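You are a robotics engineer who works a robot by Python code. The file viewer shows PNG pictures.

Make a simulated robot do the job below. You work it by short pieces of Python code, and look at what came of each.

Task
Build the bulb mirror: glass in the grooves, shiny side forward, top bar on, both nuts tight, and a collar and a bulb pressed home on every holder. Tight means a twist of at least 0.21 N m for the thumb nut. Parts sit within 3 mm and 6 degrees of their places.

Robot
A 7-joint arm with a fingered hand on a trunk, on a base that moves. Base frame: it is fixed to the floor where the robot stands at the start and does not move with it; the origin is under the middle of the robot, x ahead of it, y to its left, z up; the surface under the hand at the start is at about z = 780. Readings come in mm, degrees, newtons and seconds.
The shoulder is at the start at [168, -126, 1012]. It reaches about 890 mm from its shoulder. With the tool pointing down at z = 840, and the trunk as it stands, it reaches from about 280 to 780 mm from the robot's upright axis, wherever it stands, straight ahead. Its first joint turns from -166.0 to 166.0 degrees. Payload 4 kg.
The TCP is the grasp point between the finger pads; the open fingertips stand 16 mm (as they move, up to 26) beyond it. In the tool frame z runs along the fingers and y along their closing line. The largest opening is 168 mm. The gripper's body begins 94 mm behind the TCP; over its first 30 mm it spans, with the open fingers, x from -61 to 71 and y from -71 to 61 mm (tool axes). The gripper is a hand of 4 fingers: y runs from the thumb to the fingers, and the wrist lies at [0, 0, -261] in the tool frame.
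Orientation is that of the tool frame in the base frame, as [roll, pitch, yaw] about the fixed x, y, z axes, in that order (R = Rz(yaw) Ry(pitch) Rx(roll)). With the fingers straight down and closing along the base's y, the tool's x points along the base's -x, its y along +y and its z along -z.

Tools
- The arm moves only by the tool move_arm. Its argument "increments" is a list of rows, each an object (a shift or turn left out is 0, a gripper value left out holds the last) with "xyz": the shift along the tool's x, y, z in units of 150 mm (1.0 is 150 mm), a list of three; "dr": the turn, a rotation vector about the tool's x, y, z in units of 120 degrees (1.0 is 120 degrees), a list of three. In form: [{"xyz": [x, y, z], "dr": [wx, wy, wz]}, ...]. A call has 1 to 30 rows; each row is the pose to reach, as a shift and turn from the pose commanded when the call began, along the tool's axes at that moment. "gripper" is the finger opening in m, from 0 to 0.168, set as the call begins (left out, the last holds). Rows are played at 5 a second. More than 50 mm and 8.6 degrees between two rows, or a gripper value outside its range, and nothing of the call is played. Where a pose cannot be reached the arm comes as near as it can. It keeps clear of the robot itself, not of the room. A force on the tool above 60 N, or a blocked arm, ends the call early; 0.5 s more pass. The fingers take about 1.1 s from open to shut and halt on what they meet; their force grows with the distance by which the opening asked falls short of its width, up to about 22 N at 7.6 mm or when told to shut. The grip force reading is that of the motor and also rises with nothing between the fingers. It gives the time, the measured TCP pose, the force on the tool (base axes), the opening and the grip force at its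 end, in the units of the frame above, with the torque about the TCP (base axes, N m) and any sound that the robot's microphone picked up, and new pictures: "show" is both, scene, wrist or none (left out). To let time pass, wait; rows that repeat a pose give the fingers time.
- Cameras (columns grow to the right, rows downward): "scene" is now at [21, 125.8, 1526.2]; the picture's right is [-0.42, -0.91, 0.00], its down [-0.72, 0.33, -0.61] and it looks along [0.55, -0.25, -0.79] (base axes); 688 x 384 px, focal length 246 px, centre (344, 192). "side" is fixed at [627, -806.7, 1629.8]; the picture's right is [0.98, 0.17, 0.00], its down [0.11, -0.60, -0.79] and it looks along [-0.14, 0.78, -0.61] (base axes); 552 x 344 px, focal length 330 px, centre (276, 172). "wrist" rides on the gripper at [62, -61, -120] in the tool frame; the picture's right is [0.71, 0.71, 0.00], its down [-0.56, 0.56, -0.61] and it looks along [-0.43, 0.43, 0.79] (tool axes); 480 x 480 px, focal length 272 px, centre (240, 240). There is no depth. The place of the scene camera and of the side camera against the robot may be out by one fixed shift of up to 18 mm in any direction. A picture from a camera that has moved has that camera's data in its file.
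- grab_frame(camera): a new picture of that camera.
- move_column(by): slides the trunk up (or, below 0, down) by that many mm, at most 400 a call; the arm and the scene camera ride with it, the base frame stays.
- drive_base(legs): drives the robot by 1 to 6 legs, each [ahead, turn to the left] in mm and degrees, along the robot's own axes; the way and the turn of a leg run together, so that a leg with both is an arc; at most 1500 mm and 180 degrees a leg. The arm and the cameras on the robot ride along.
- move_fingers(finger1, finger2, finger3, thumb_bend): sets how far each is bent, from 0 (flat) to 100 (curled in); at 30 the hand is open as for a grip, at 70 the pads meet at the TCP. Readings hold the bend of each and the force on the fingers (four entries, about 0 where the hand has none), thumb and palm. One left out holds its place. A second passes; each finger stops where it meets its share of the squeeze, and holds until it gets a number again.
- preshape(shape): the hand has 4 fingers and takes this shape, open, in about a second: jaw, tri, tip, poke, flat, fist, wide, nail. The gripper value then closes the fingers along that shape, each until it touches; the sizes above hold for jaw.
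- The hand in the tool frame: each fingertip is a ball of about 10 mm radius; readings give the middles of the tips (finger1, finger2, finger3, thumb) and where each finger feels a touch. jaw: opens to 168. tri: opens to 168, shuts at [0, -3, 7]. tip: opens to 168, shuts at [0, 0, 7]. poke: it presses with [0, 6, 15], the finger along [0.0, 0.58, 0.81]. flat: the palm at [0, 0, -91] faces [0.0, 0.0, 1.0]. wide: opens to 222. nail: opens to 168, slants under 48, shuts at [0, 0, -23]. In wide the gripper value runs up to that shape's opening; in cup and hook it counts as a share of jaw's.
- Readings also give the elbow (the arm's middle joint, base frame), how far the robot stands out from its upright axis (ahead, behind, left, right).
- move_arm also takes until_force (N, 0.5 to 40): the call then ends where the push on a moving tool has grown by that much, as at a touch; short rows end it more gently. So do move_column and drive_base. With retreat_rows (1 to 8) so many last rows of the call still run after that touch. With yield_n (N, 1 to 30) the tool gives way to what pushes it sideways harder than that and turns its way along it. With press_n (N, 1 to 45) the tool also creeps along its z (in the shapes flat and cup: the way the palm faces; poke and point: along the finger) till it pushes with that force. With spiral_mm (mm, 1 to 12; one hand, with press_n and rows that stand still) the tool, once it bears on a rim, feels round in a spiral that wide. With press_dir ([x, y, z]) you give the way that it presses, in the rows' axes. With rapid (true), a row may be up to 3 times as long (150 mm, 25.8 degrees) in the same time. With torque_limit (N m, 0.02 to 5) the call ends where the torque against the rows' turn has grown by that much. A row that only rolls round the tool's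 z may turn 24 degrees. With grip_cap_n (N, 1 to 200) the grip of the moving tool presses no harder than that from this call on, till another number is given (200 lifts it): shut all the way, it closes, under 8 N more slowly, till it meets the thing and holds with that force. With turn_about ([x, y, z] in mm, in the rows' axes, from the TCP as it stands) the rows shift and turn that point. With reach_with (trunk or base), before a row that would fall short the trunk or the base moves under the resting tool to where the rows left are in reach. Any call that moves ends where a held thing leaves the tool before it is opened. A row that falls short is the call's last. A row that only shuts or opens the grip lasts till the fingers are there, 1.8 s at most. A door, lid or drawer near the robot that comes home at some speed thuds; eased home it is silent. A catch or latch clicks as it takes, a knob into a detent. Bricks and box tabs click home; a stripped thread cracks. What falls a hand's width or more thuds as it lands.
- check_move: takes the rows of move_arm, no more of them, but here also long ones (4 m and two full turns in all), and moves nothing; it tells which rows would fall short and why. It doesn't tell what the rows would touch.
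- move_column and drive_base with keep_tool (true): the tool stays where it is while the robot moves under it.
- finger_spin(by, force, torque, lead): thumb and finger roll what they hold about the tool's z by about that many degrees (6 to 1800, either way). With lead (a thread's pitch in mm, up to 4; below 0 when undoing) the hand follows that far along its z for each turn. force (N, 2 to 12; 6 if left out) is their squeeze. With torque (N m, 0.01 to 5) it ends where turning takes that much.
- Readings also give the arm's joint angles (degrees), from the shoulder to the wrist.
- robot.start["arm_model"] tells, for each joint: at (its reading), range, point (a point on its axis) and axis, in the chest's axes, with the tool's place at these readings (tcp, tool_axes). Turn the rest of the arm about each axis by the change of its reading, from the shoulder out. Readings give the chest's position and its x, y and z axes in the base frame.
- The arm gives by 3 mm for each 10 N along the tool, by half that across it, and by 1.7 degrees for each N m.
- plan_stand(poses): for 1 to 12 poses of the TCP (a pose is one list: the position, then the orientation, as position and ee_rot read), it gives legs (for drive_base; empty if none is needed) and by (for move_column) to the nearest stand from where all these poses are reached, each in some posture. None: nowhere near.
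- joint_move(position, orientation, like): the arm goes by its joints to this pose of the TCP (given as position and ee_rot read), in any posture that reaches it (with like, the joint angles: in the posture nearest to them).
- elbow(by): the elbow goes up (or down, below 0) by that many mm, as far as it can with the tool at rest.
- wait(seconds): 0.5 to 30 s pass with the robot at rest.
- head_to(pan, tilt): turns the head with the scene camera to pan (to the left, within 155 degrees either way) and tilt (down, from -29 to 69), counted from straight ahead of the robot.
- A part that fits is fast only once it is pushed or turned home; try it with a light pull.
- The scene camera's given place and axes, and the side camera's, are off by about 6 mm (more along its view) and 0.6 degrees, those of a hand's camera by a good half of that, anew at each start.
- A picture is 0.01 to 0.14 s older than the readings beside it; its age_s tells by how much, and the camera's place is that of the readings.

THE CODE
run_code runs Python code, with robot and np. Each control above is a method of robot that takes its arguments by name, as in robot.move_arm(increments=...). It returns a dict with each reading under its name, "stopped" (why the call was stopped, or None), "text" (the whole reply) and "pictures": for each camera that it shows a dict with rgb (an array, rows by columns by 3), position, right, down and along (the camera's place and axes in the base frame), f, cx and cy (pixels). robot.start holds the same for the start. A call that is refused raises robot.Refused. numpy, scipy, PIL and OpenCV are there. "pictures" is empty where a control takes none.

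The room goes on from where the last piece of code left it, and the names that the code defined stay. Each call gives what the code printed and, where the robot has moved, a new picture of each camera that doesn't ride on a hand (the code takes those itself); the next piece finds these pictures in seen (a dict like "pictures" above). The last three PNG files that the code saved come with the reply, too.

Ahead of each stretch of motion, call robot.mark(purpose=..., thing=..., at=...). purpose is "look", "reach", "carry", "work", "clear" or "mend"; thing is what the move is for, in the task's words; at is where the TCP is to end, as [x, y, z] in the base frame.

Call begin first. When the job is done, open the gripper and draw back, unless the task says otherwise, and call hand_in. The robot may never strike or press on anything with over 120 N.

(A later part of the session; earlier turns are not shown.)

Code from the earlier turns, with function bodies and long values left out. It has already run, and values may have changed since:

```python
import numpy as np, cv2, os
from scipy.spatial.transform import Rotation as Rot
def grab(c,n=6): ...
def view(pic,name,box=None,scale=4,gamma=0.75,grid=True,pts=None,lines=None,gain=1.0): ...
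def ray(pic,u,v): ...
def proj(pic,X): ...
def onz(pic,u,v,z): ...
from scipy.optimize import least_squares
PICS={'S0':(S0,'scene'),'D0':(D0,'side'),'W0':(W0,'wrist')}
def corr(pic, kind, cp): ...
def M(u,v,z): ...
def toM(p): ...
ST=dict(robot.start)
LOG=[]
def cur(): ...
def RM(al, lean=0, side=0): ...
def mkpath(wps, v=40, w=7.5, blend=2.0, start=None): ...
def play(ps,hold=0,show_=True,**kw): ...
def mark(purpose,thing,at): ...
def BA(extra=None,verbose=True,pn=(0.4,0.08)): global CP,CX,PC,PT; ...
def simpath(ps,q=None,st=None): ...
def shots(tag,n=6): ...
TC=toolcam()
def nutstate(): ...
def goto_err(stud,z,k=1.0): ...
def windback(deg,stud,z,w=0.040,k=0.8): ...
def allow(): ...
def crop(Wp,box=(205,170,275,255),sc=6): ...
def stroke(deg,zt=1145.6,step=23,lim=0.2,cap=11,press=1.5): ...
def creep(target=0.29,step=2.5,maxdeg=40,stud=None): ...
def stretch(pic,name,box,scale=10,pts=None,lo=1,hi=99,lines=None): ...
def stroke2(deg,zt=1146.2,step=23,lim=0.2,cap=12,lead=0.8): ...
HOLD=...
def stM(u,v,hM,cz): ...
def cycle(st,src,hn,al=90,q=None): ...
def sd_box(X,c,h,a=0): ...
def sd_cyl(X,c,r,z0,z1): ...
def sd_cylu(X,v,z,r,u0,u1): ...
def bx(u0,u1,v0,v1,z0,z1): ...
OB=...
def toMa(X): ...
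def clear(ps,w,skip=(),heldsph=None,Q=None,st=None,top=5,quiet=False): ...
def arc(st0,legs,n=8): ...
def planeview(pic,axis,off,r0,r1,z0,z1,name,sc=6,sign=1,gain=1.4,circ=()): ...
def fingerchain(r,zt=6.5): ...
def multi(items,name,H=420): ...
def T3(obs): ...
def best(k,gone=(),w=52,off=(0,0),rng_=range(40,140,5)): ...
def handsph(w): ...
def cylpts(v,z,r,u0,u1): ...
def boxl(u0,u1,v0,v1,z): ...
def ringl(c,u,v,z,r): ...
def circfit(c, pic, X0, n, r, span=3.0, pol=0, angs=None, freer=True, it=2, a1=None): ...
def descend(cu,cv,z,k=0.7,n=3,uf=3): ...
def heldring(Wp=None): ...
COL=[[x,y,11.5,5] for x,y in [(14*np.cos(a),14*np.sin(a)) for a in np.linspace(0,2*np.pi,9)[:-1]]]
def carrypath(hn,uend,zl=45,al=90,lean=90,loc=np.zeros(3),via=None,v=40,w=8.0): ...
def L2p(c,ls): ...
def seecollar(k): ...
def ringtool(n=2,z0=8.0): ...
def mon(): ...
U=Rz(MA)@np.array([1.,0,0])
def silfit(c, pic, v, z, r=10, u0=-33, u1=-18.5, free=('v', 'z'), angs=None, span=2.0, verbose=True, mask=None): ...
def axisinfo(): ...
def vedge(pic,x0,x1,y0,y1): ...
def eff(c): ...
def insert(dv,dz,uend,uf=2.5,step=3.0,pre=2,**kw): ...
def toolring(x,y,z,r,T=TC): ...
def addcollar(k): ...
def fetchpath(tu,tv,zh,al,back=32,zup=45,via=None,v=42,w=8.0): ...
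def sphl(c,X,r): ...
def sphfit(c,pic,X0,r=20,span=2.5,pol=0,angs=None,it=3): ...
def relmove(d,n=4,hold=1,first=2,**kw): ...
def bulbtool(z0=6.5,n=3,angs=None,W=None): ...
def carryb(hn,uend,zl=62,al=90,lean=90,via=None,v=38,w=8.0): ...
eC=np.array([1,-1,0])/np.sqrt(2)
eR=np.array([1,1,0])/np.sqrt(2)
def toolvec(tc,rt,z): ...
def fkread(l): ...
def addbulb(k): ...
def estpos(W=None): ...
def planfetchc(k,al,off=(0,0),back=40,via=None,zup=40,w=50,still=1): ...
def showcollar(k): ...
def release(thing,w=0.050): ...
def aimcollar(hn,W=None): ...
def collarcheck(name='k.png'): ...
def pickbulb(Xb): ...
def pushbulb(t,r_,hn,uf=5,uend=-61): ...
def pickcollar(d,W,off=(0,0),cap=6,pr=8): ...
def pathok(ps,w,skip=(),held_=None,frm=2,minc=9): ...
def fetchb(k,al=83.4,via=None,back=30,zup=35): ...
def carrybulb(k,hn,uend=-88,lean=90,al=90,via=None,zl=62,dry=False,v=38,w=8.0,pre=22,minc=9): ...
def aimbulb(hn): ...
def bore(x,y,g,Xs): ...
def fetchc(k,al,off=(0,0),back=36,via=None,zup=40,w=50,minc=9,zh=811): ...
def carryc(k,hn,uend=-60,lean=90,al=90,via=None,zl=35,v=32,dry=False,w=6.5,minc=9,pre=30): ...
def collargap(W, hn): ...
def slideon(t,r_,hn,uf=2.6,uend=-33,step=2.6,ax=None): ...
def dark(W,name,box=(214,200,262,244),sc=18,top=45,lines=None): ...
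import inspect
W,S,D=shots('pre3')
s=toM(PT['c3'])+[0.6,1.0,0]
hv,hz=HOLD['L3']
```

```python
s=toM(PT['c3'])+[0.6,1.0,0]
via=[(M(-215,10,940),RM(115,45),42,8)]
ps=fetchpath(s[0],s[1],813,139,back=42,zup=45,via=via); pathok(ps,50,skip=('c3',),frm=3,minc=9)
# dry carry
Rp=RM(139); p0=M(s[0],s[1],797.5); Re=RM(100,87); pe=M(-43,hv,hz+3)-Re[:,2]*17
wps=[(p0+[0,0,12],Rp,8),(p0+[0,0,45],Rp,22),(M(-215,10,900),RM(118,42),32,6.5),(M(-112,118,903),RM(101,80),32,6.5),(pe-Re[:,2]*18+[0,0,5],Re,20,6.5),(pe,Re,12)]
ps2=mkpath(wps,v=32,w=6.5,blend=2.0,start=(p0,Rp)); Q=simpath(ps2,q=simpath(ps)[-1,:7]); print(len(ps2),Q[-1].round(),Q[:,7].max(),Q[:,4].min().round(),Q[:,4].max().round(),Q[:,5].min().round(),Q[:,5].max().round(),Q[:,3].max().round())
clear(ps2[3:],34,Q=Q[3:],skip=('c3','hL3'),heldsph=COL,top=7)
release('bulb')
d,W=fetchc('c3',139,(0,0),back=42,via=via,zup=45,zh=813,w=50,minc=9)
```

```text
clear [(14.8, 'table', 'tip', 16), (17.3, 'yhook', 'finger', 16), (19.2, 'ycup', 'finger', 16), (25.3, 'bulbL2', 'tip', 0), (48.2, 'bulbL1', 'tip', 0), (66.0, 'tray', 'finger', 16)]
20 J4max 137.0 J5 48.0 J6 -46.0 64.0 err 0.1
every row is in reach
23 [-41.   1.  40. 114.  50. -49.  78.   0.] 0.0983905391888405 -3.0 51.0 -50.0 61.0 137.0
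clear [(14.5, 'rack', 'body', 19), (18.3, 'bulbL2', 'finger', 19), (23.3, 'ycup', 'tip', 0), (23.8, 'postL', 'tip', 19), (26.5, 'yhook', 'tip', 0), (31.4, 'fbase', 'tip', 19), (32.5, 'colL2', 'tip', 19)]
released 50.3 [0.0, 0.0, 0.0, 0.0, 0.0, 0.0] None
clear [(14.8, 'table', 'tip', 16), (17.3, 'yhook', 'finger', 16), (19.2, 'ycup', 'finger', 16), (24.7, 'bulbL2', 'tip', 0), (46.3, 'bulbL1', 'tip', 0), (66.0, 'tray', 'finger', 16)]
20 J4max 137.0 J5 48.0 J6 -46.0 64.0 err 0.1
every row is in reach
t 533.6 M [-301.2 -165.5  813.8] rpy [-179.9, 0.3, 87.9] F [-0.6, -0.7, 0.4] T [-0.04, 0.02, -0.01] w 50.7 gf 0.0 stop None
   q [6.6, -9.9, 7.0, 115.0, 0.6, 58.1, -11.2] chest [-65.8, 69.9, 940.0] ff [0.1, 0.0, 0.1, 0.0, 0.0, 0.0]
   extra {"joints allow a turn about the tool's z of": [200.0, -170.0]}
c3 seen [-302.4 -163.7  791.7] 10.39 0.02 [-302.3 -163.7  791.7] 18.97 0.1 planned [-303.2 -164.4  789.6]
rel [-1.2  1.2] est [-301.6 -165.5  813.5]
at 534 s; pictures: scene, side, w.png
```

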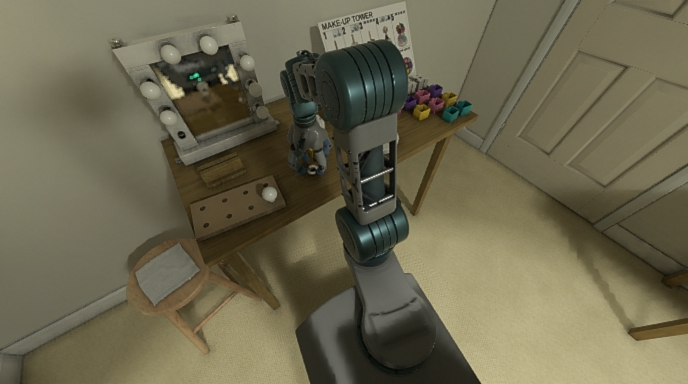

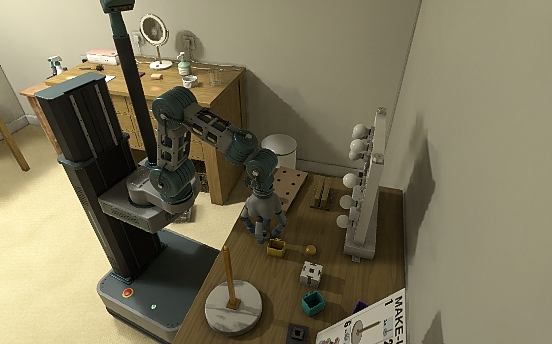

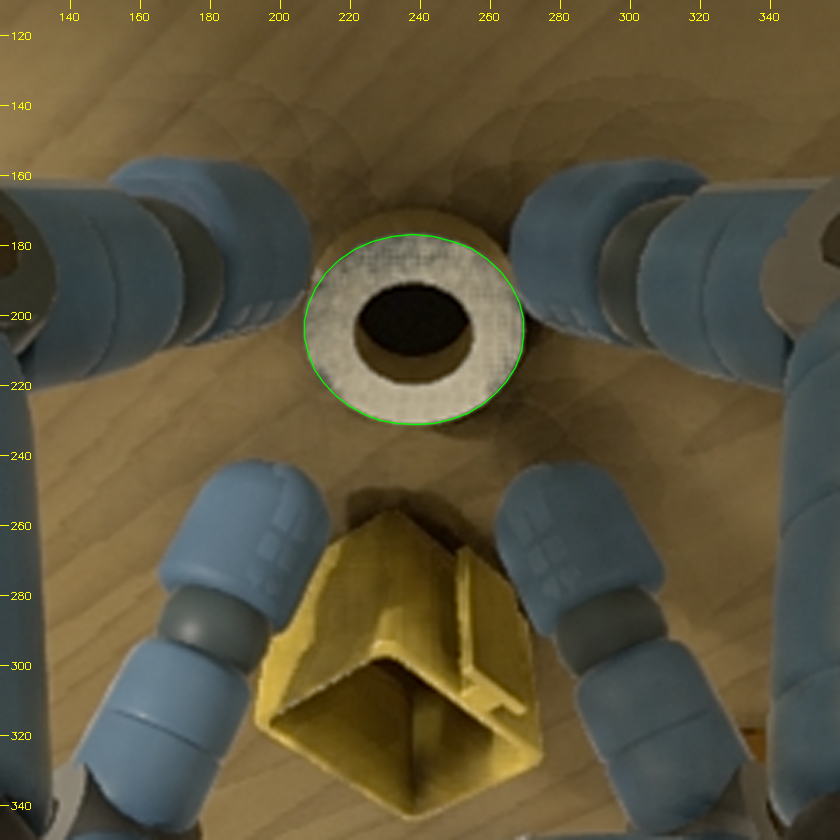

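```python
pickcollar(d,W)
print(ST.get('touch'),ST['finger forces'],ST['width'])
```

```text
t 534.8 M [-303.5 -163.   798.4] rpy [179.9, 0.4, 87.9] F [0.1, 0.6, 4.8] T [-0.05, -0.03, 0.01] w 51.0 gf 0.1 stop None
   q [6.3, -10.0, 8.3, 117.0, 0.6, 54.7, -10.8] chest [-66.1, 69.9, 940.1] ff [1.8, 0.7, 3.0, 0.1, 0.4, 0.0]
   extra {'touch': [[36.7, 0.3, 16.8], [4.3, 35.8, 17.8], [-35.9, -0.4, 18.3], None], "joints allow a turn about the tool's z of": [200.0, -170.0]}
t 536.1 M [-303.3 -163.1  798.4] rpy [180.0, 0.4, 87.9] F [0.1, 0.0, 7.3] T [0.01, -0.02, 0.04] w 33.8 gf 6.2 stop None
   q [6.4, -10.0, 8.3, 116.9, 0.5, 54.7, -10.9] chest [-66.2, 70.0, 940.0] ff [4.2, 6.8, 4.8, 0.1, 5.0, 0.1]
   extra {'mean force': [-0.31, 0.14, 7.67], 'touch': [[21.2, 0.8, 10.0], [-0.3, 23.2, 12.8], [-20.0, -0.7, 10.1], [0.9, -20.2, 10.3]], "joints allow a turn about the tool's z of": [200.0, -170.0]}
536.1 [-1.02  2.01  8.  ] 10.6 [0.02 0.96 5.87] [0.49 0.49 4.89] [4.2, 6.8, 4.8, 0.1, 5.0, 0.1] [[21.2, 0.8, 10.0], [-0.3, 23.2, 12.8], [-20.0, -0.7, 10.1], [0.9, -20.2, 10.3]] 33.8
[[21.2, 0.8, 10.0], [-0.3, 23.2, 12.8], [-20.0, -0.7, 10.1], [0.9, -20.2, 10.3]] [4.2, 6.8, 4.8, 0.1, 5.0, 0.1] 33.8
at 536 s; pictures: scene, side, w.png
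```

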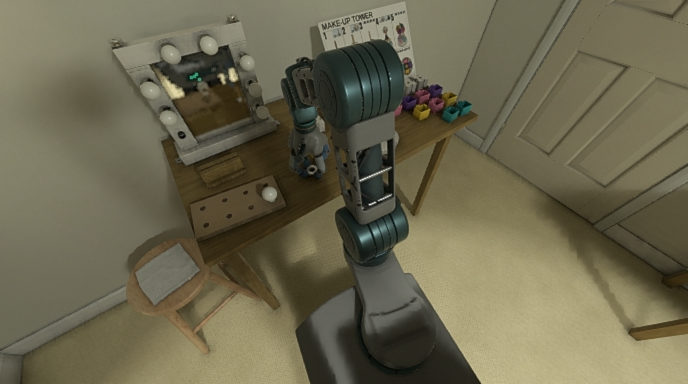

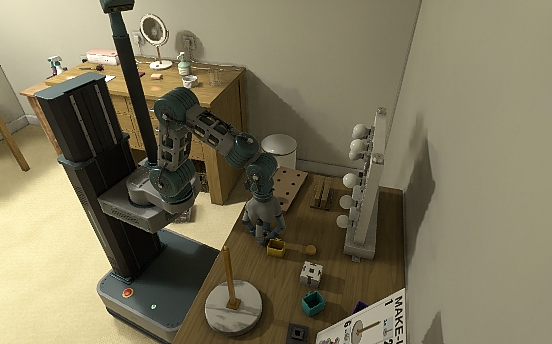

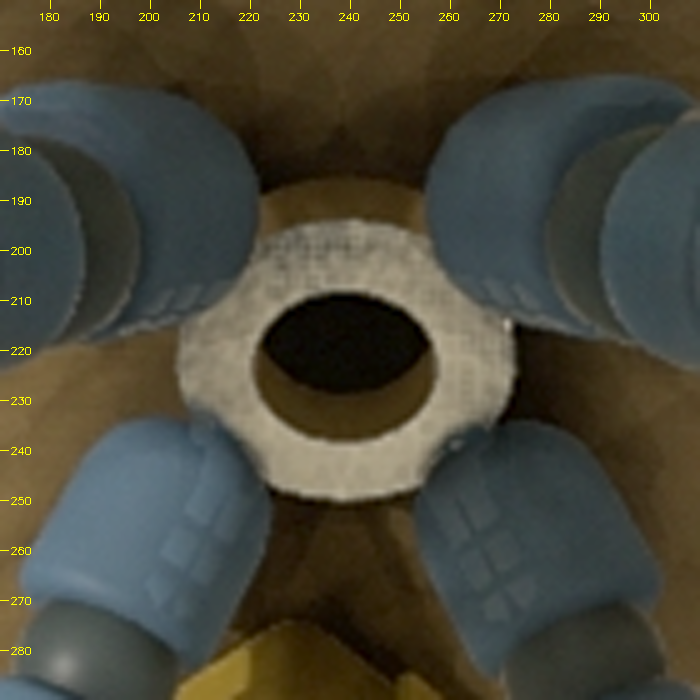

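```python
OB.pop('c3',None)
p0,Rp=cur(); Re=RM(100,87); pe=M(-43,hv,hz)-Re[:,2]*17
wps=[(p0+[0,0,12],Rp,8),(p0+[0,0,45],Rp,22),(M(-215,10,903),RM(118,42),32,6.5),(M(-112,118,903),RM(101,80),32,6.5),(pe-Re[:,2]*18+[0,0,6],Re,20,6.5),(pe+[0,0,0.5],Re,12)]
ps=mkpath(wps,v=32,w=6.5,blend=2.0); pathok(ps,34,skip=('hL3',),held_=COL,frm=3,minc=9)
ps=[(p+[0,0,4.5*min(1,i/6)],R) for i,(p,R) in enumerate(ps)]
mark('carry','collar',M(-38,hv,hz)); play(ps,hold=1,grip_cap_n=3)
t,r_=aimcollar('L3')
```

```text
clear [(12.3, 'rack', 'finger', 19), (20.1, 'bulbL2', 'finger', 19), (23.8, 'postL', 'tip', 19), (24.4, 'ycup', 'tip', 0), (27.6, 'yhook', 'tip', 0), (29.2, 'fbase', 'tip', 19)]
23 J4max 137.0 J5 51.0 J6 -50.0 61.0 err 0.1
every row is in reach
t 541.2 M [-58.8 125.9 881.8] rpy [93.7, -35.2, 81.6] F [0.3, 0.2, -0.5] T [0.0, 0.0, 0.0] w 35.1 gf 3.2 stop None
   q [-42.1, 3.1, 40.5, 113.9, 49.0, -49.8, 78.1] chest [-65.8, 70.0, 940.0] ff [2.0, 1.9, 1.9, 0.0, 1.4, 0.0]
   extra {'touch': [[18.8, 1.0, 8.6], [-1.6, 19.4, 8.5], [-18.5, -0.8, 7.9], [1.3, -18.0, 9.1]], "joints allow a turn about the tool's z of": [120.0, -260.0]}
est [-59.5 126.8 882.1] collar t,r -0.76 0.54 0.1 holder t,r,z -1.15 -1.36 25.5 0.01 by geometry -0.05 -0.79 -> move -0.39 -1.9 touch [[18.8, 1.0, 8.6], [-1.6, 19.4, 8.5], [-18.5, -0.8, 7.9], [1.3, -18.0, 9.1]]
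at 541 s; pictures: scene, side, c.png
```

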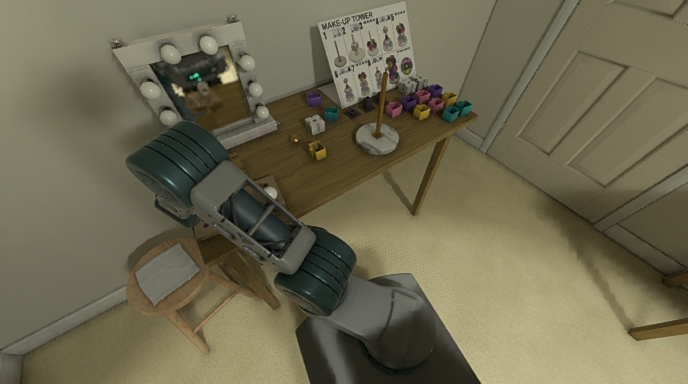

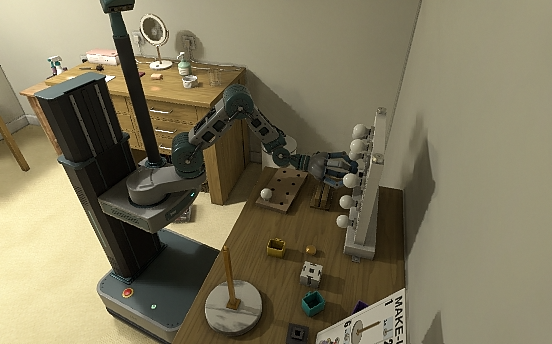

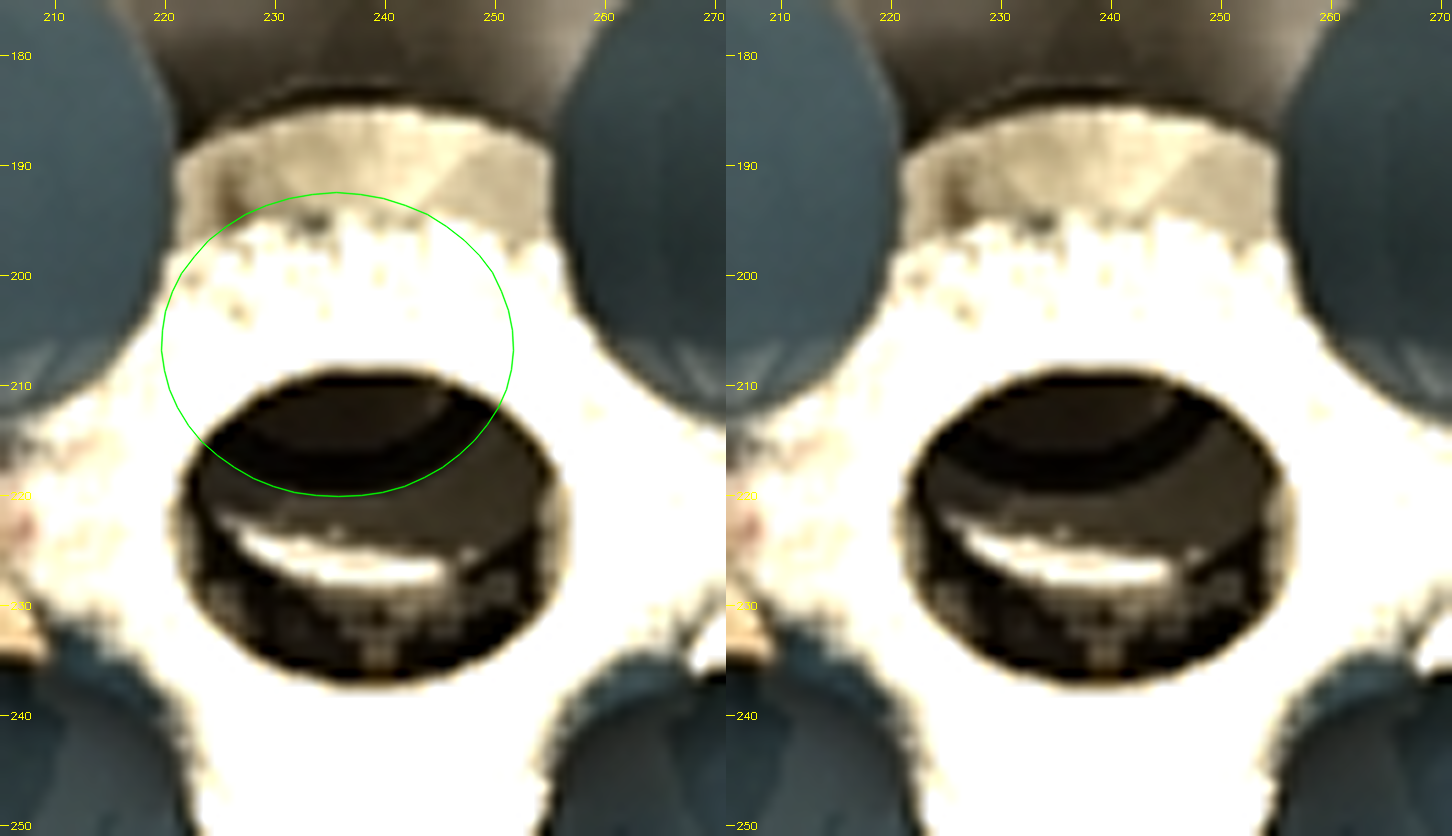

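```python
p,R=cur(); Ut=R.T@U; print('U in tool',Ut@eC,Ut@eR,Ut[2])
dz=25.5-14.0
t2=t-dz*(Ut@eC); r2=r_-dz*(Ut@eR); print(t2,r2)
W=slideon(t2,r2,'L3',uend=-33)
collargap(W,'L3')
```

```text
U in tool -0.009522718775943087 0.05186882607164095 0.9986085032228917
-0.28009802783810966 -2.4951692423957974
t 543.0 M [-51.1 124.8 881. ] rpy [93.7, -35.2, 81.6] F [-0.7, 0.5, 0.6] T [0.02, 0.02, 0.05] w 34.4 gf 3.0 stop stopped in row 6: the force on the tool changed by as much as was asked; the commanded pose now lies on the row's line, as far along as the tool got
   q [-40.9, 2.4, 41.4, 112.0, 47.5, -49.5, 76.5] chest [-65.7, 70.0, 940.0] ff [0.7, 0.1, 0.1, 0.1, 0.6, 0.0]
   extra {'touch': [[15.5, 0.3, 8.1], None, None, [1.1, -15.5, 7.7]], "joints allow a turn about the tool's z of": [120.0, -250.0], 'stopped in row 6': "the force on the tool changed by as much as was asked; the commanded pose now lies on the row's line, as far along as the tool got"}
est [-50.8 125.9 881. ]
collar r 20.61 offset t,r 2.03 2.52 => gap about -3.0 res 0.23 0.3
at 543 s; pictures: scene, side, a.png
```

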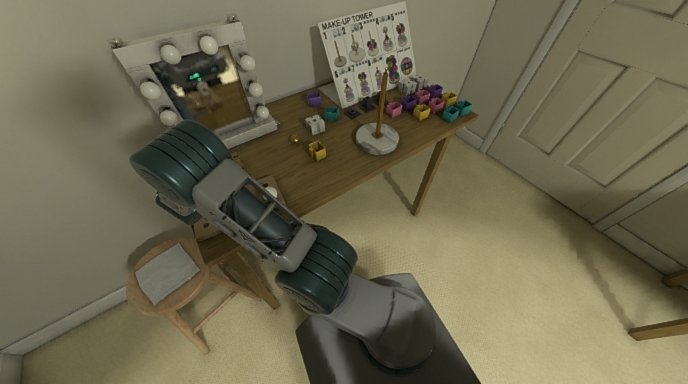

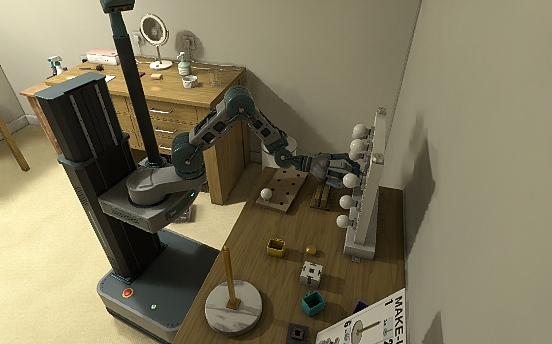

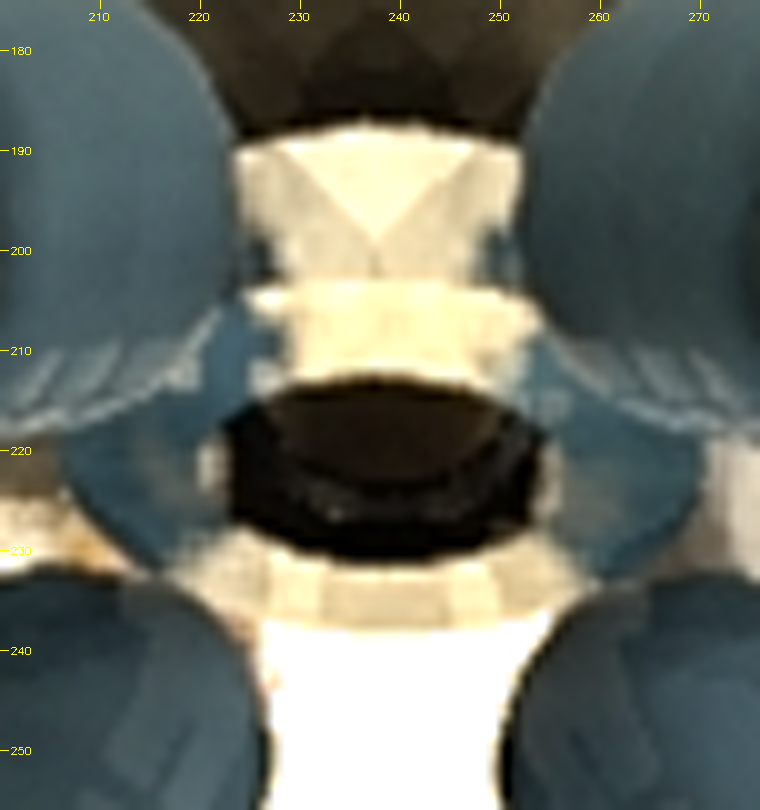

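```python
W=grab('wrist',10); PICS['Wtilt']=(W,'wrist')
print(ST['fingertips'],ST['bend'])
view(W,'w.png',box=(190,165,290,265),scale=9,gain=1.0,gamma=0.7)
dark(W,'a.png',box=(214,200,262,244),top=35)
D=grab('side',8); S=grab('scene',8)
print({k:v for k,v in TC.items() if k!='rgb'})
view(D,'d.png',box=(315,140,385,210),scale=10)
```

```text
[[24.7, 0.3, 5.3], [0.2, 22.7, 5.0], [-21.7, 0.2, 5.0], [-0.6, -23.9, 5.1]] [63.0, 64.0, 64.0, 62.0]
{'position': array([  61.9,  -61.4, -121.3]), 'right': array([ 0.7,  0.7, -0. ]), 'down': array([-0.6,  0.6, -0.6]), 'along': array([-0.4,  0.4,  0.8]), 'f': 271.9, 'cx': 240.0, 'cy': 240.0, 'age_s': 0.031}
at 543 s; pictures: w.png, a.png, d.png
```

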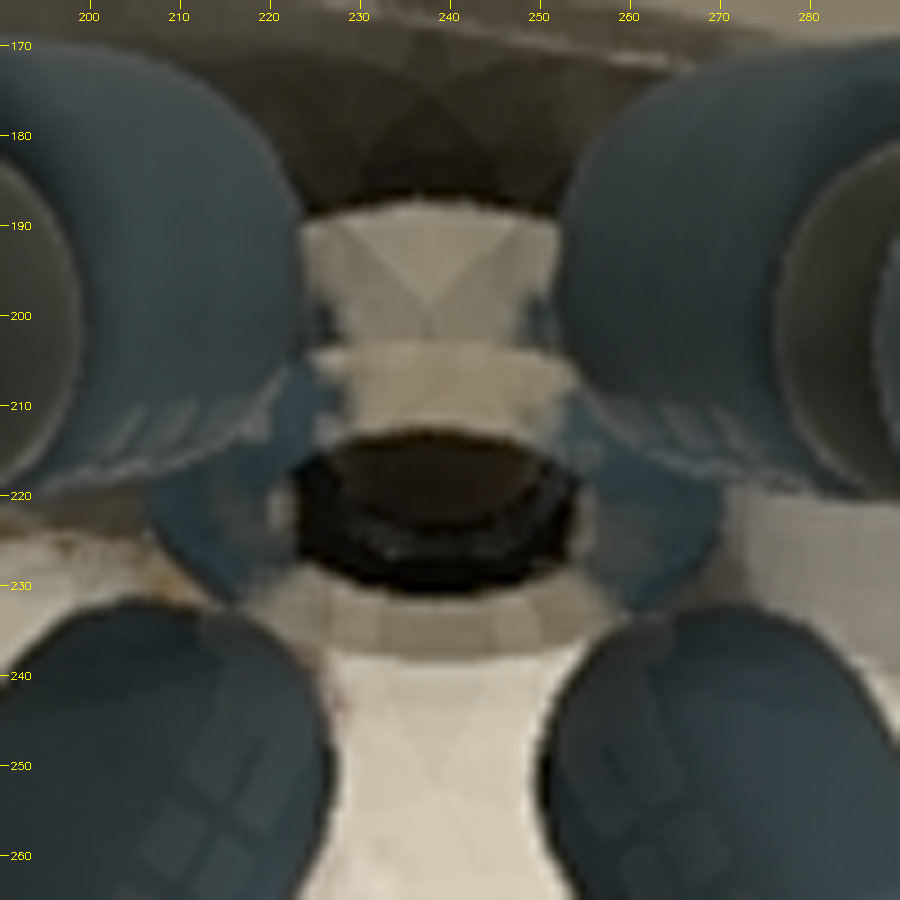

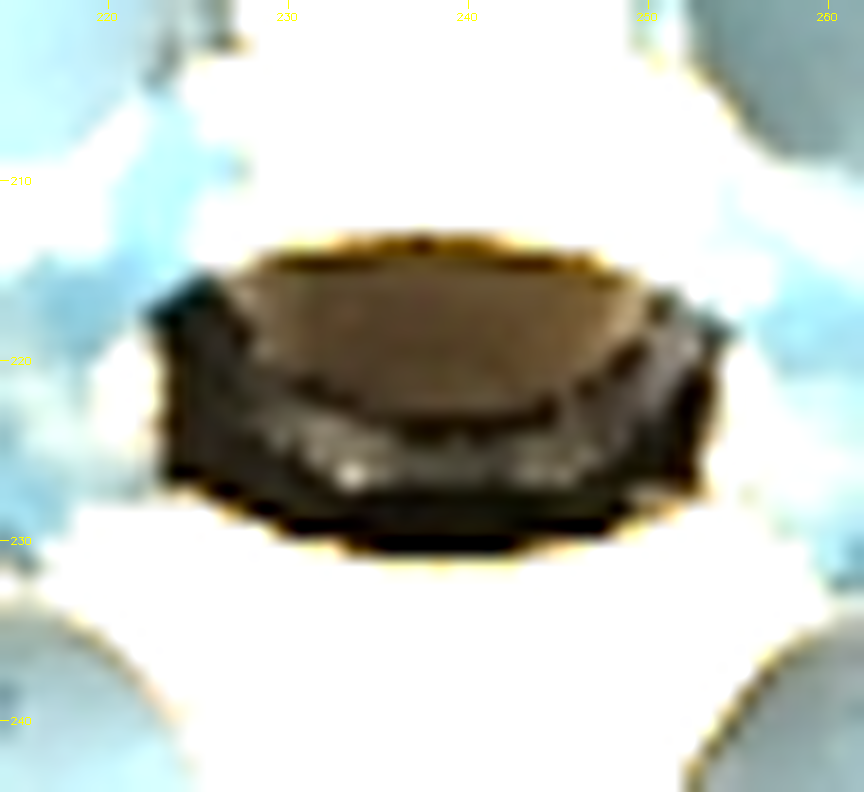

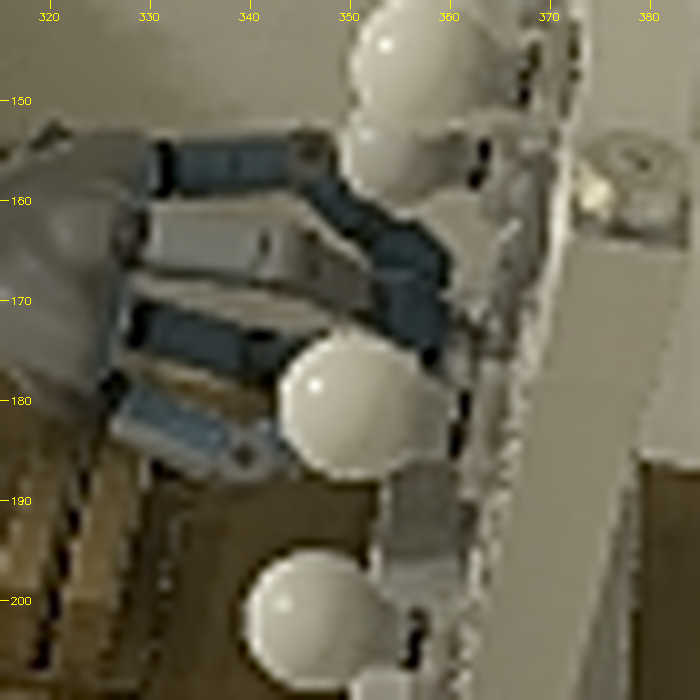

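```python
for L in LOG[-6:]: print(L.get('clock'),L.get('width'),L.get('gripper_force'),L.get('fingertips'),L.get('bend'),L.get('finger forces'))
r=robot.grab_frame(camera='wrist'); print([k for k in r]); print(r['text'][:900])
T=heldring(W); ez=np.array([0,0,1.]); eCn=eC/np.linalg.norm(eC); eRn=eR/np.linalg.norm(eR)
def colpts(x):
    c=eCn*x[0]+eRn*x[1]+ez*x[2]; Rm=Rot.from_rotvec(eRn*np.radians(x[3])+eCn*np.radians(x[4])).as_matrix()
    return c,Rm@eCn,Rm@eRn,Rm@ez
def ringpx(x,rad,d,an=np.linspace(0,2*np.pi,361)):
    c,a,b,n=colpts(x); return np.array([proj(TC,c+n*d+rad*(np.cos(q)*a+np.sin(q)*b)) for q in an])
obs=[(19,0,[(238,203.0),(238.5,238.2),(206,219),(270.3,219),(211,229),(265.5,229.5),(228,236.8),(249,237)]),(10.5,0,[(238,212.7),(238.5,231.2),(220.3,221.5),(256,221.5)]),(19,10,[(238,187.3),(226,188.8),(250,188.9)])]
def res(x):
    o=[]
    for rad,d,P in obs:
        Q=ringpx(x,rad,d,np.linspace(0,2*np.pi,1441))
        for p_ in P: 
            i=np.argmin(np.linalg.norm(Q[:-1]-p_,axis=1)); tn=Q[i+1]-Q[i]; tn/=np.linalg.norm(tn); dd=np.array(p_)-Q[i]; o.append(tn[0]*dd[1]-tn[1]*dd[0])
    return o
best=None
for sg in (1,-1):
    s_=least_squares(res,[-1,0,10,20*sg,0],diff_step=1e-3,x_scale=1)
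    if best is None or s_.cost<best.cost: best=s_
x=best.x; print(np.round(x,2),np.round(best.fun,2)); c,a,b,n=colpts(x); print('axis t,r,z',n@eCn,n@eRn,n[2])
f=lambda X:np.round([X@eCn,X@eRn,X[2]],2)
print('front lip near',f(c+n*10+a*10.5),'far',f(c+n*10-a*10.5),'centre',f(c+n*10))
for zt in (14,15,16,17,18,19):
    print(zt,'holder outer far edge t',round(onz(TC,238.5,227,zt)@eCn,2),'inner',round(onz(TC,238.5,223.2,zt)@eCn,2),'r',round(onz(TC,238.3,223.2,zt)@eRn,2))
ls=[]
for rad,d,P in obs+[(10.5,10,0)]:
    Q=ringpx(x,rad,d,np.linspace(0,2*np.pi,61)); ls+=list(zip(Q[:-1],Q[1:]))
view(W,'w.png',box=(190,165,290,265),scale=9,gain=1.0,gamma=0.7,lines=ls)
```

```text
529.0 50.3 0.1 [[34.3, 0.0, 5.9], [-0.4, 34.9, 6.4], [-36.0, 0.6, 7.0], [-0.3, -34.7, 7.3]] [58.0, 58.0, 58.0, 58.0] [0.0, 0.0, 0.0, 0.0, 0.0, 0.0]
533.6 50.7 0.0 [[34.3, 0.0, 5.9], [-0.4, 34.9, 6.4], [-36.0, 0.6, 7.0], [-0.2, -34.0, 6.3]] [58.0, 58.0, 58.0, 58.0] [0.1, 0.0, 0.1, 0.0, 0.0, 0.0]
534.8 51.0 0.1 [[34.3, 0.0, 5.9], [-0.2, 35.0, 5.6], [-36.0, 0.6, 7.0], [-0.2, -34.0, 6.3]] [58.0, 58.0, 58.0, 58.0] [1.8, 0.7, 3.0, 0.1, 0.4, 0.0]
536.1 33.8 6.2 [[26.7, 0.0, 5.5], [-0.1, 27.3, 5.6], [-24.8, 0.3, 7.4], [-0.8, -26.5, 6.5]] [62.0, 62.0, 62.0, 62.0] [4.2, 6.8, 4.8, 0.1, 5.0, 0.1]
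541.2 35.1 3.2 [[26.7, 0.0, 5.5], [-0.1, 27.3, 5.6], [-24.8, 0.3, 7.4], [-0.8, -26.5, 6.5]] [62.0, 62.0, 62.0, 62.0] [2.0, 1.9, 1.9, 0.0, 1.4, 0.0]
543.0 34.4 3.0 [[24.7, 0.3, 5.3], [0.2, 22.7, 5.0], [-21.7, 0.2, 5.0], [-0.6, -23.9, 5.1]] [63.0, 64.0, 64.0, 62.0] [0.7, 0.1, 0.1, 0.1, 0.6, 0.0]
['stopped', 'text', 'taken', 'pictures']
taken
[-3.   0.2 11.3 23.3 -1. ] [ 0.3 -0.4  0.3  0.2  0.4  0.4 -0.  -0.1  0.8 -0.1  0.   0.  -0.5 -0.3 -0.3]
axis t,r,z 0.3962465872389368 0.016683985093323493 0.9179925308753343
front lip near [10.7  0.3 16.3] far [-8.6  0.4 24.6] centre [ 1.   0.4 20.4]
14 holder outer far edge t -8.44 inner -5.64 r 0.28
15 holder outer far edge t -9.15 inner -6.33 r 0.27
16 holder outer far edge t -9.86 inner -7.01 r 0.27
17 holder outer far edge t -10.56 inner -7.7 r 0.27
18 holder outer far edge t -11.27 inner -8.39 r 0.27
19 holder outer far edge t -11.98 inner -9.07 r 0.27
at 543 s; pictures: w.png
```

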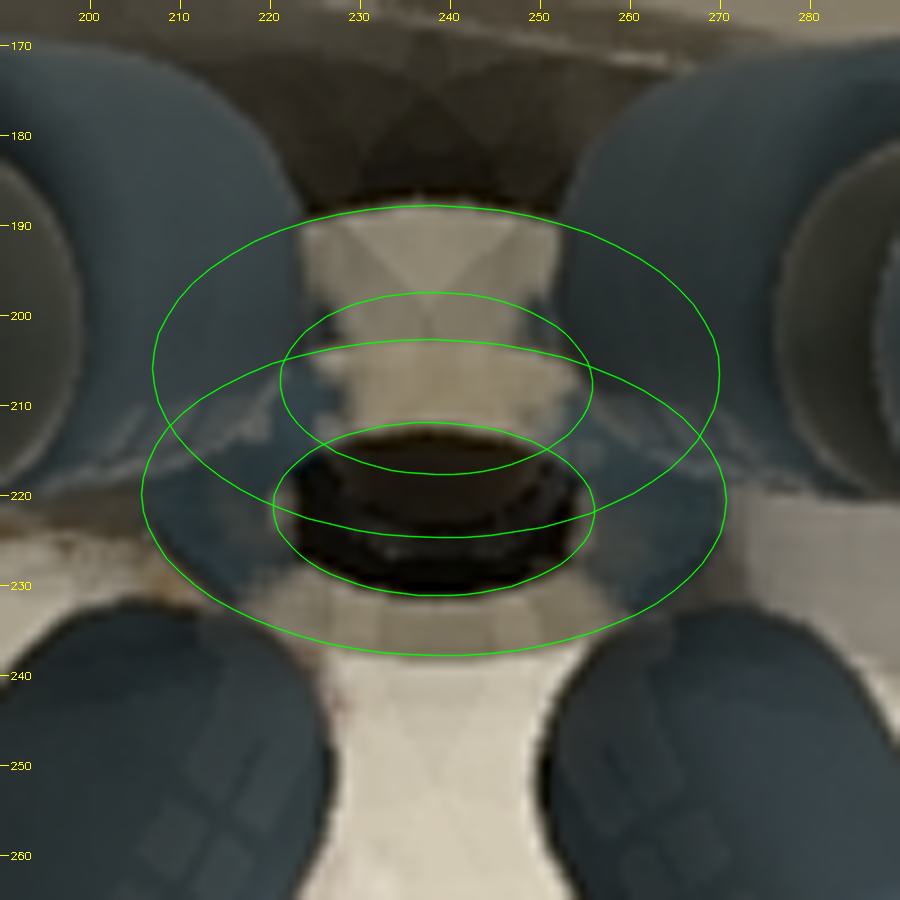

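```python
p,R=cur(); mark('mend','collar',p-U*8)
ps=[(p,R),(p+toolvec(0.8,0,0)-U*1.0,R),(p+toolvec(0.8,0,0)-U*4,R),(p+toolvec(0,0,0)-U*6.5,R),(p+toolvec(-1.5,0,0)-U*8,R)]
r=play(ps,gripper=0.033,grip_cap_n=200)
print(ST['fingertips'],ST['bend'],ST.get('heard'))
W=grab('wrist',10); print(estpos(W))
view(W,'w.png',box=(190,165,290,265),scale=9,gain=1.0,gamma=0.7)
```

```text
t 544.5 M [-56.7 125.6 879.9] rpy [93.7, -35.2, 81.5] F [0.0, 0.3, 0.2] T [-0.02, -0.03, 0.01] w 32.8 gf 0.0 stop stopped in row 5: the held thing left the tool; the commanded pose is now the measured one
   q [-41.8, 3.1, 41.2, 113.1, 48.6, -50.0, 77.8] chest [-65.8, 70.0, 940.0] ff [0.0, 0.0, 0.0, 0.0, 0.0, 0.0]
   extra {"joints allow a turn about the tool's z of": [120.0, -250.0], 'stopped in row 5': 'the held thing left the tool; the commanded pose is now the measured one'}
[[24.7, 0.5, 7.2], [-0.5, 25.9, 5.3], [-25.6, -0.5, 6.4], [-0.5, -25.9, 6.9]] [62.0, 62.0, 62.0, 62.0] None
[-56.5 125.9 880. ]
at 546 s; pictures: scene, side, w.png
```

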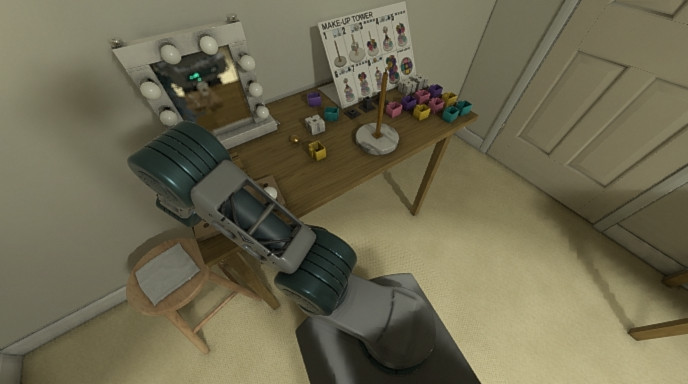

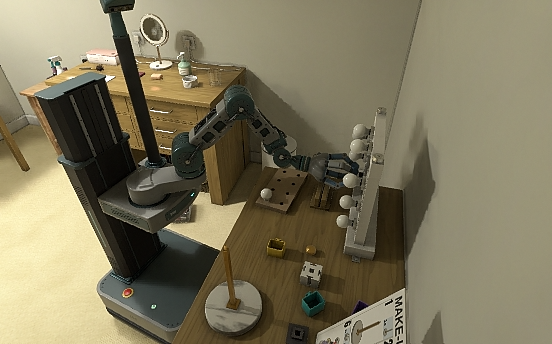

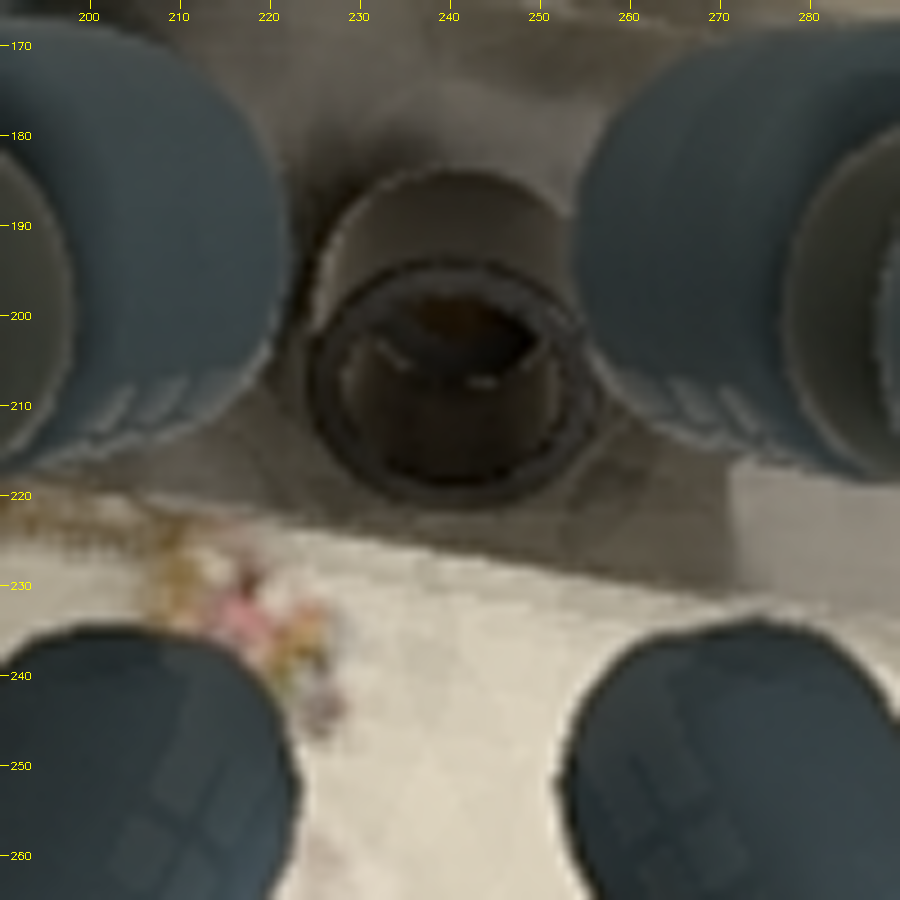

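```python
W,S,D=shots('fell',8)
view(W,'w.png',scale=2,gain=1.4); view(D,'d.png',box=(240,140,420,320),scale=5.5); view(S,'s.png',box=(140,90,380,290),scale=4.5)
print(ST['text'])
```

```text
clock: 544.5
position: [741.2, 175.9, 879.9]
ee_rot: [93.7, -35.2, 81.5]
wrist_force: [0.0, 0.3, 0.2]
wrist_torque: [-0.02, -0.03, 0.01]
width: 32.8
gripper_force: 0.0
shape: jaw
bend: [62.0, 62.0, 62.0, 62.0]
finger forces: [0.0, 0.0, 0.0, 0.0, 0.0, 0.0]
fingertips: [[24.7, 0.5, 7.2], [-0.5, 25.9, 5.3], [-25.6, -0.5, 6.4], [-0.5, -25.9, 6.9]]
joint angles: [-41.8, 3.1, 41.2, 113.1, 48.6, -50.0, 77.8]
elbow: [328.9, 201.6, 1114.2]
joints allow a turn about the tool's z of: [120.0, -250.0]
trunk travel left (down, up): [-424.0, 166.0]
robot x, y, heading: [-67.9, 73.5, -16.4]
stands out: [769.0, 261.0, 416.0, 267.0]
chest position: [-65.8, 70.0, 940.0]
chest axes: [[0.9601, -0.2796, 0.0001], [0.2796, 0.9601, -0.0002], [0.0, 0.0002, 1.0]]
head pan, tilt: [-24.6, 52.5]
stopped in row 5: the held thing left the tool; the commanded pose is now the measured one
at 546 s; pictures: w.png, d.png, s.png
```

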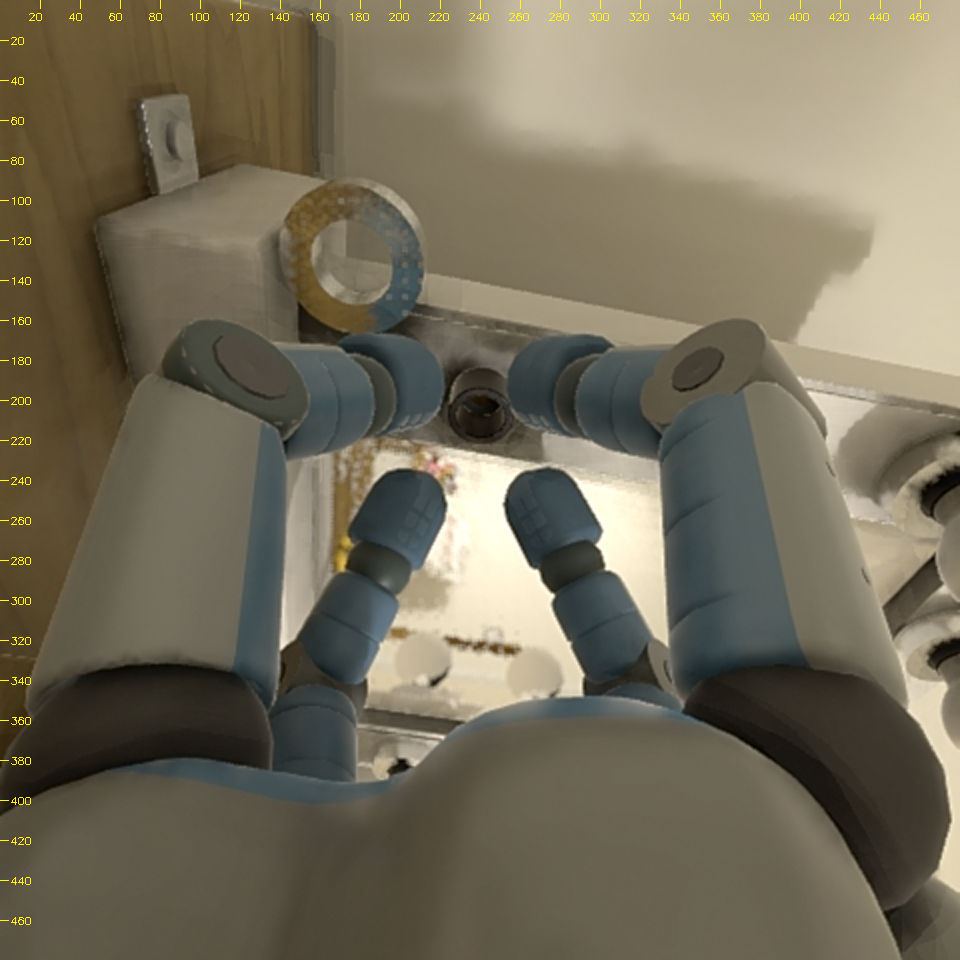

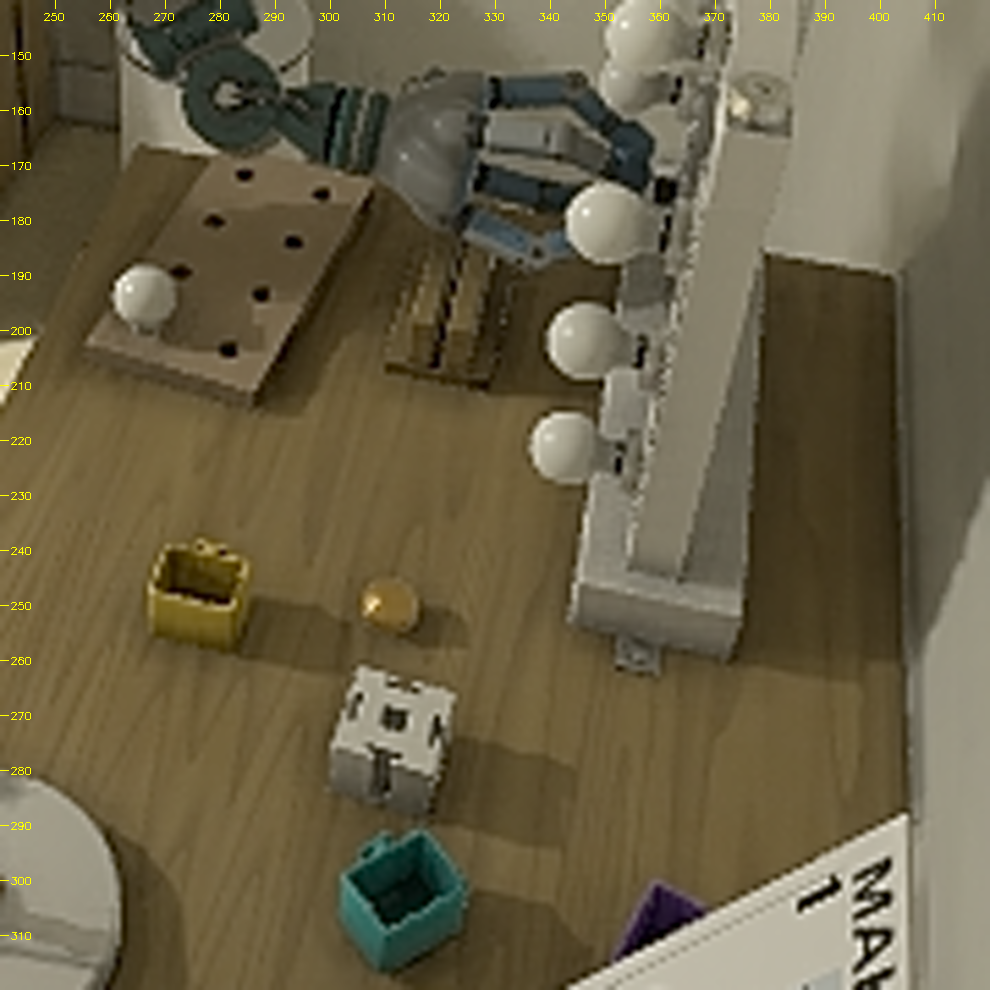

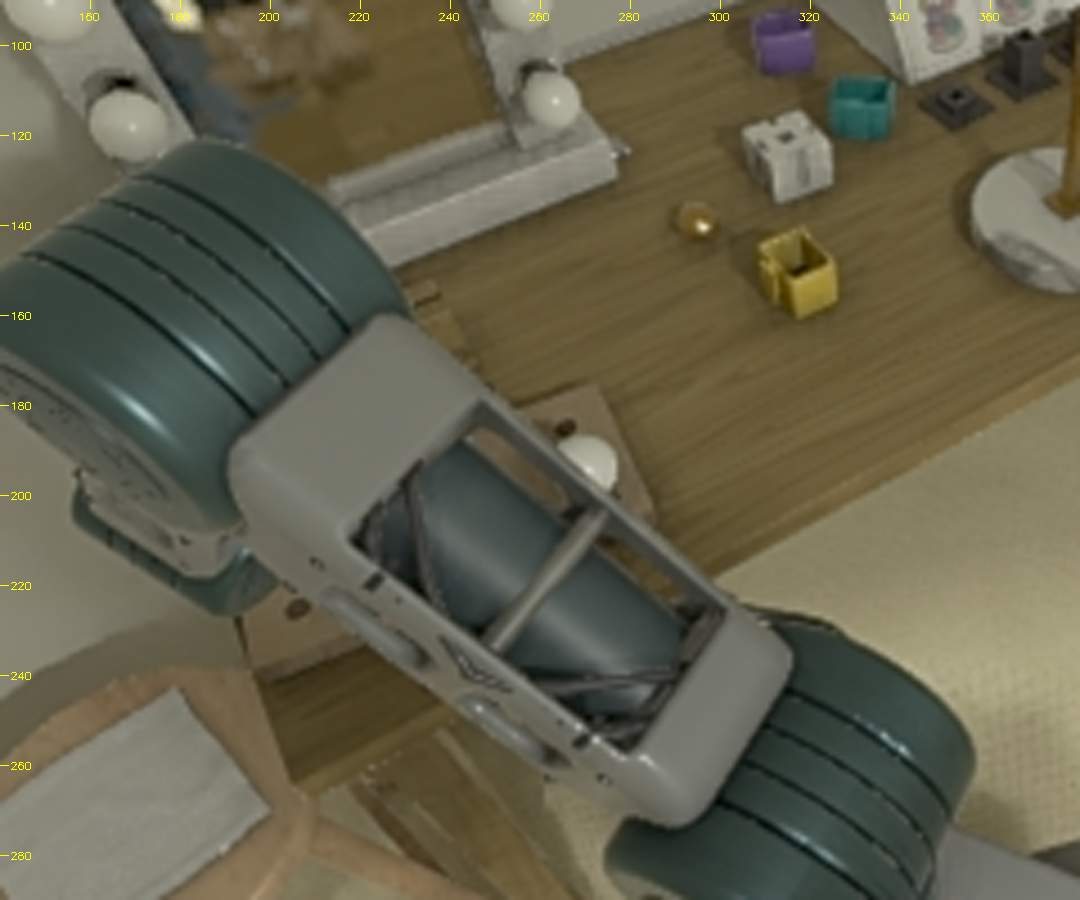

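```python
W2=grab('wrist',10); PICS['Wfell2']=(W2,'wrist')
print(np.abs(np.asarray(W2['rgb'],float)-np.asarray(W['rgb'],float))[85:170,135:220].mean())
view(W2,'w.png',box=(125,75,225,175),scale=9,gain=1.4,gamma=0.8)
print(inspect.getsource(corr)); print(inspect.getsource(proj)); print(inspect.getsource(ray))
import types
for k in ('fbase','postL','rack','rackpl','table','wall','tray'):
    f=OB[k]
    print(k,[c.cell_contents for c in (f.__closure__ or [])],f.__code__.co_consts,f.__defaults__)
c=corr(W2,'wrist',CP); print(toM(c['position']))
def hit(c,u,v,ax,val):
    o,d=ray(c,u,v); o2=toM(o); d2=toM(o+d*100)-o2; return o2+d2*(val-o2[ax])/d2[ax]
print('base corner top front left',hit(c,130,122,2,820),'bottom',hit(c,48,112,2,781.7),'back top',hit(c,160,88,2,820),'back bottom',hit(c,122,82,2,781.7))
```

```text
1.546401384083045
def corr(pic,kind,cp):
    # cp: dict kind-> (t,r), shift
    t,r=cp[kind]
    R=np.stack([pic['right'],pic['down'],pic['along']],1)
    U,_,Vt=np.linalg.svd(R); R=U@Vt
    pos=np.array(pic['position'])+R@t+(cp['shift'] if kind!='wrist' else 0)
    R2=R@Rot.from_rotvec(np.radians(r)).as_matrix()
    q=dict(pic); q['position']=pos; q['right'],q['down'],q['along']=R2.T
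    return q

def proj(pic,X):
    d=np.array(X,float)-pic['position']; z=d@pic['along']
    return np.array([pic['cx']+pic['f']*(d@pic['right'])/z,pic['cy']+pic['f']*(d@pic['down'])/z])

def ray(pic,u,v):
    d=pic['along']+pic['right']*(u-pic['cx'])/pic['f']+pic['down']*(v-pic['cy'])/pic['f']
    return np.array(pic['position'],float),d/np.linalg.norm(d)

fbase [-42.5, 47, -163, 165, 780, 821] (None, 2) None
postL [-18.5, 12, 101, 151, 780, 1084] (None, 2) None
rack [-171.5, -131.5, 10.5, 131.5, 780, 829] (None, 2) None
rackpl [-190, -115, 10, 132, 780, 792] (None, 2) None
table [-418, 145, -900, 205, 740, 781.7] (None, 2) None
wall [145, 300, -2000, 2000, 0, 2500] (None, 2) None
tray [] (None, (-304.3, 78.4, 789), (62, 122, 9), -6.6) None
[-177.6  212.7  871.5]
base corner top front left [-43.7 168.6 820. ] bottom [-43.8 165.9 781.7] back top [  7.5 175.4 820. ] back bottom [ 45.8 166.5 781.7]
at 546 s; pictures: w.png
```

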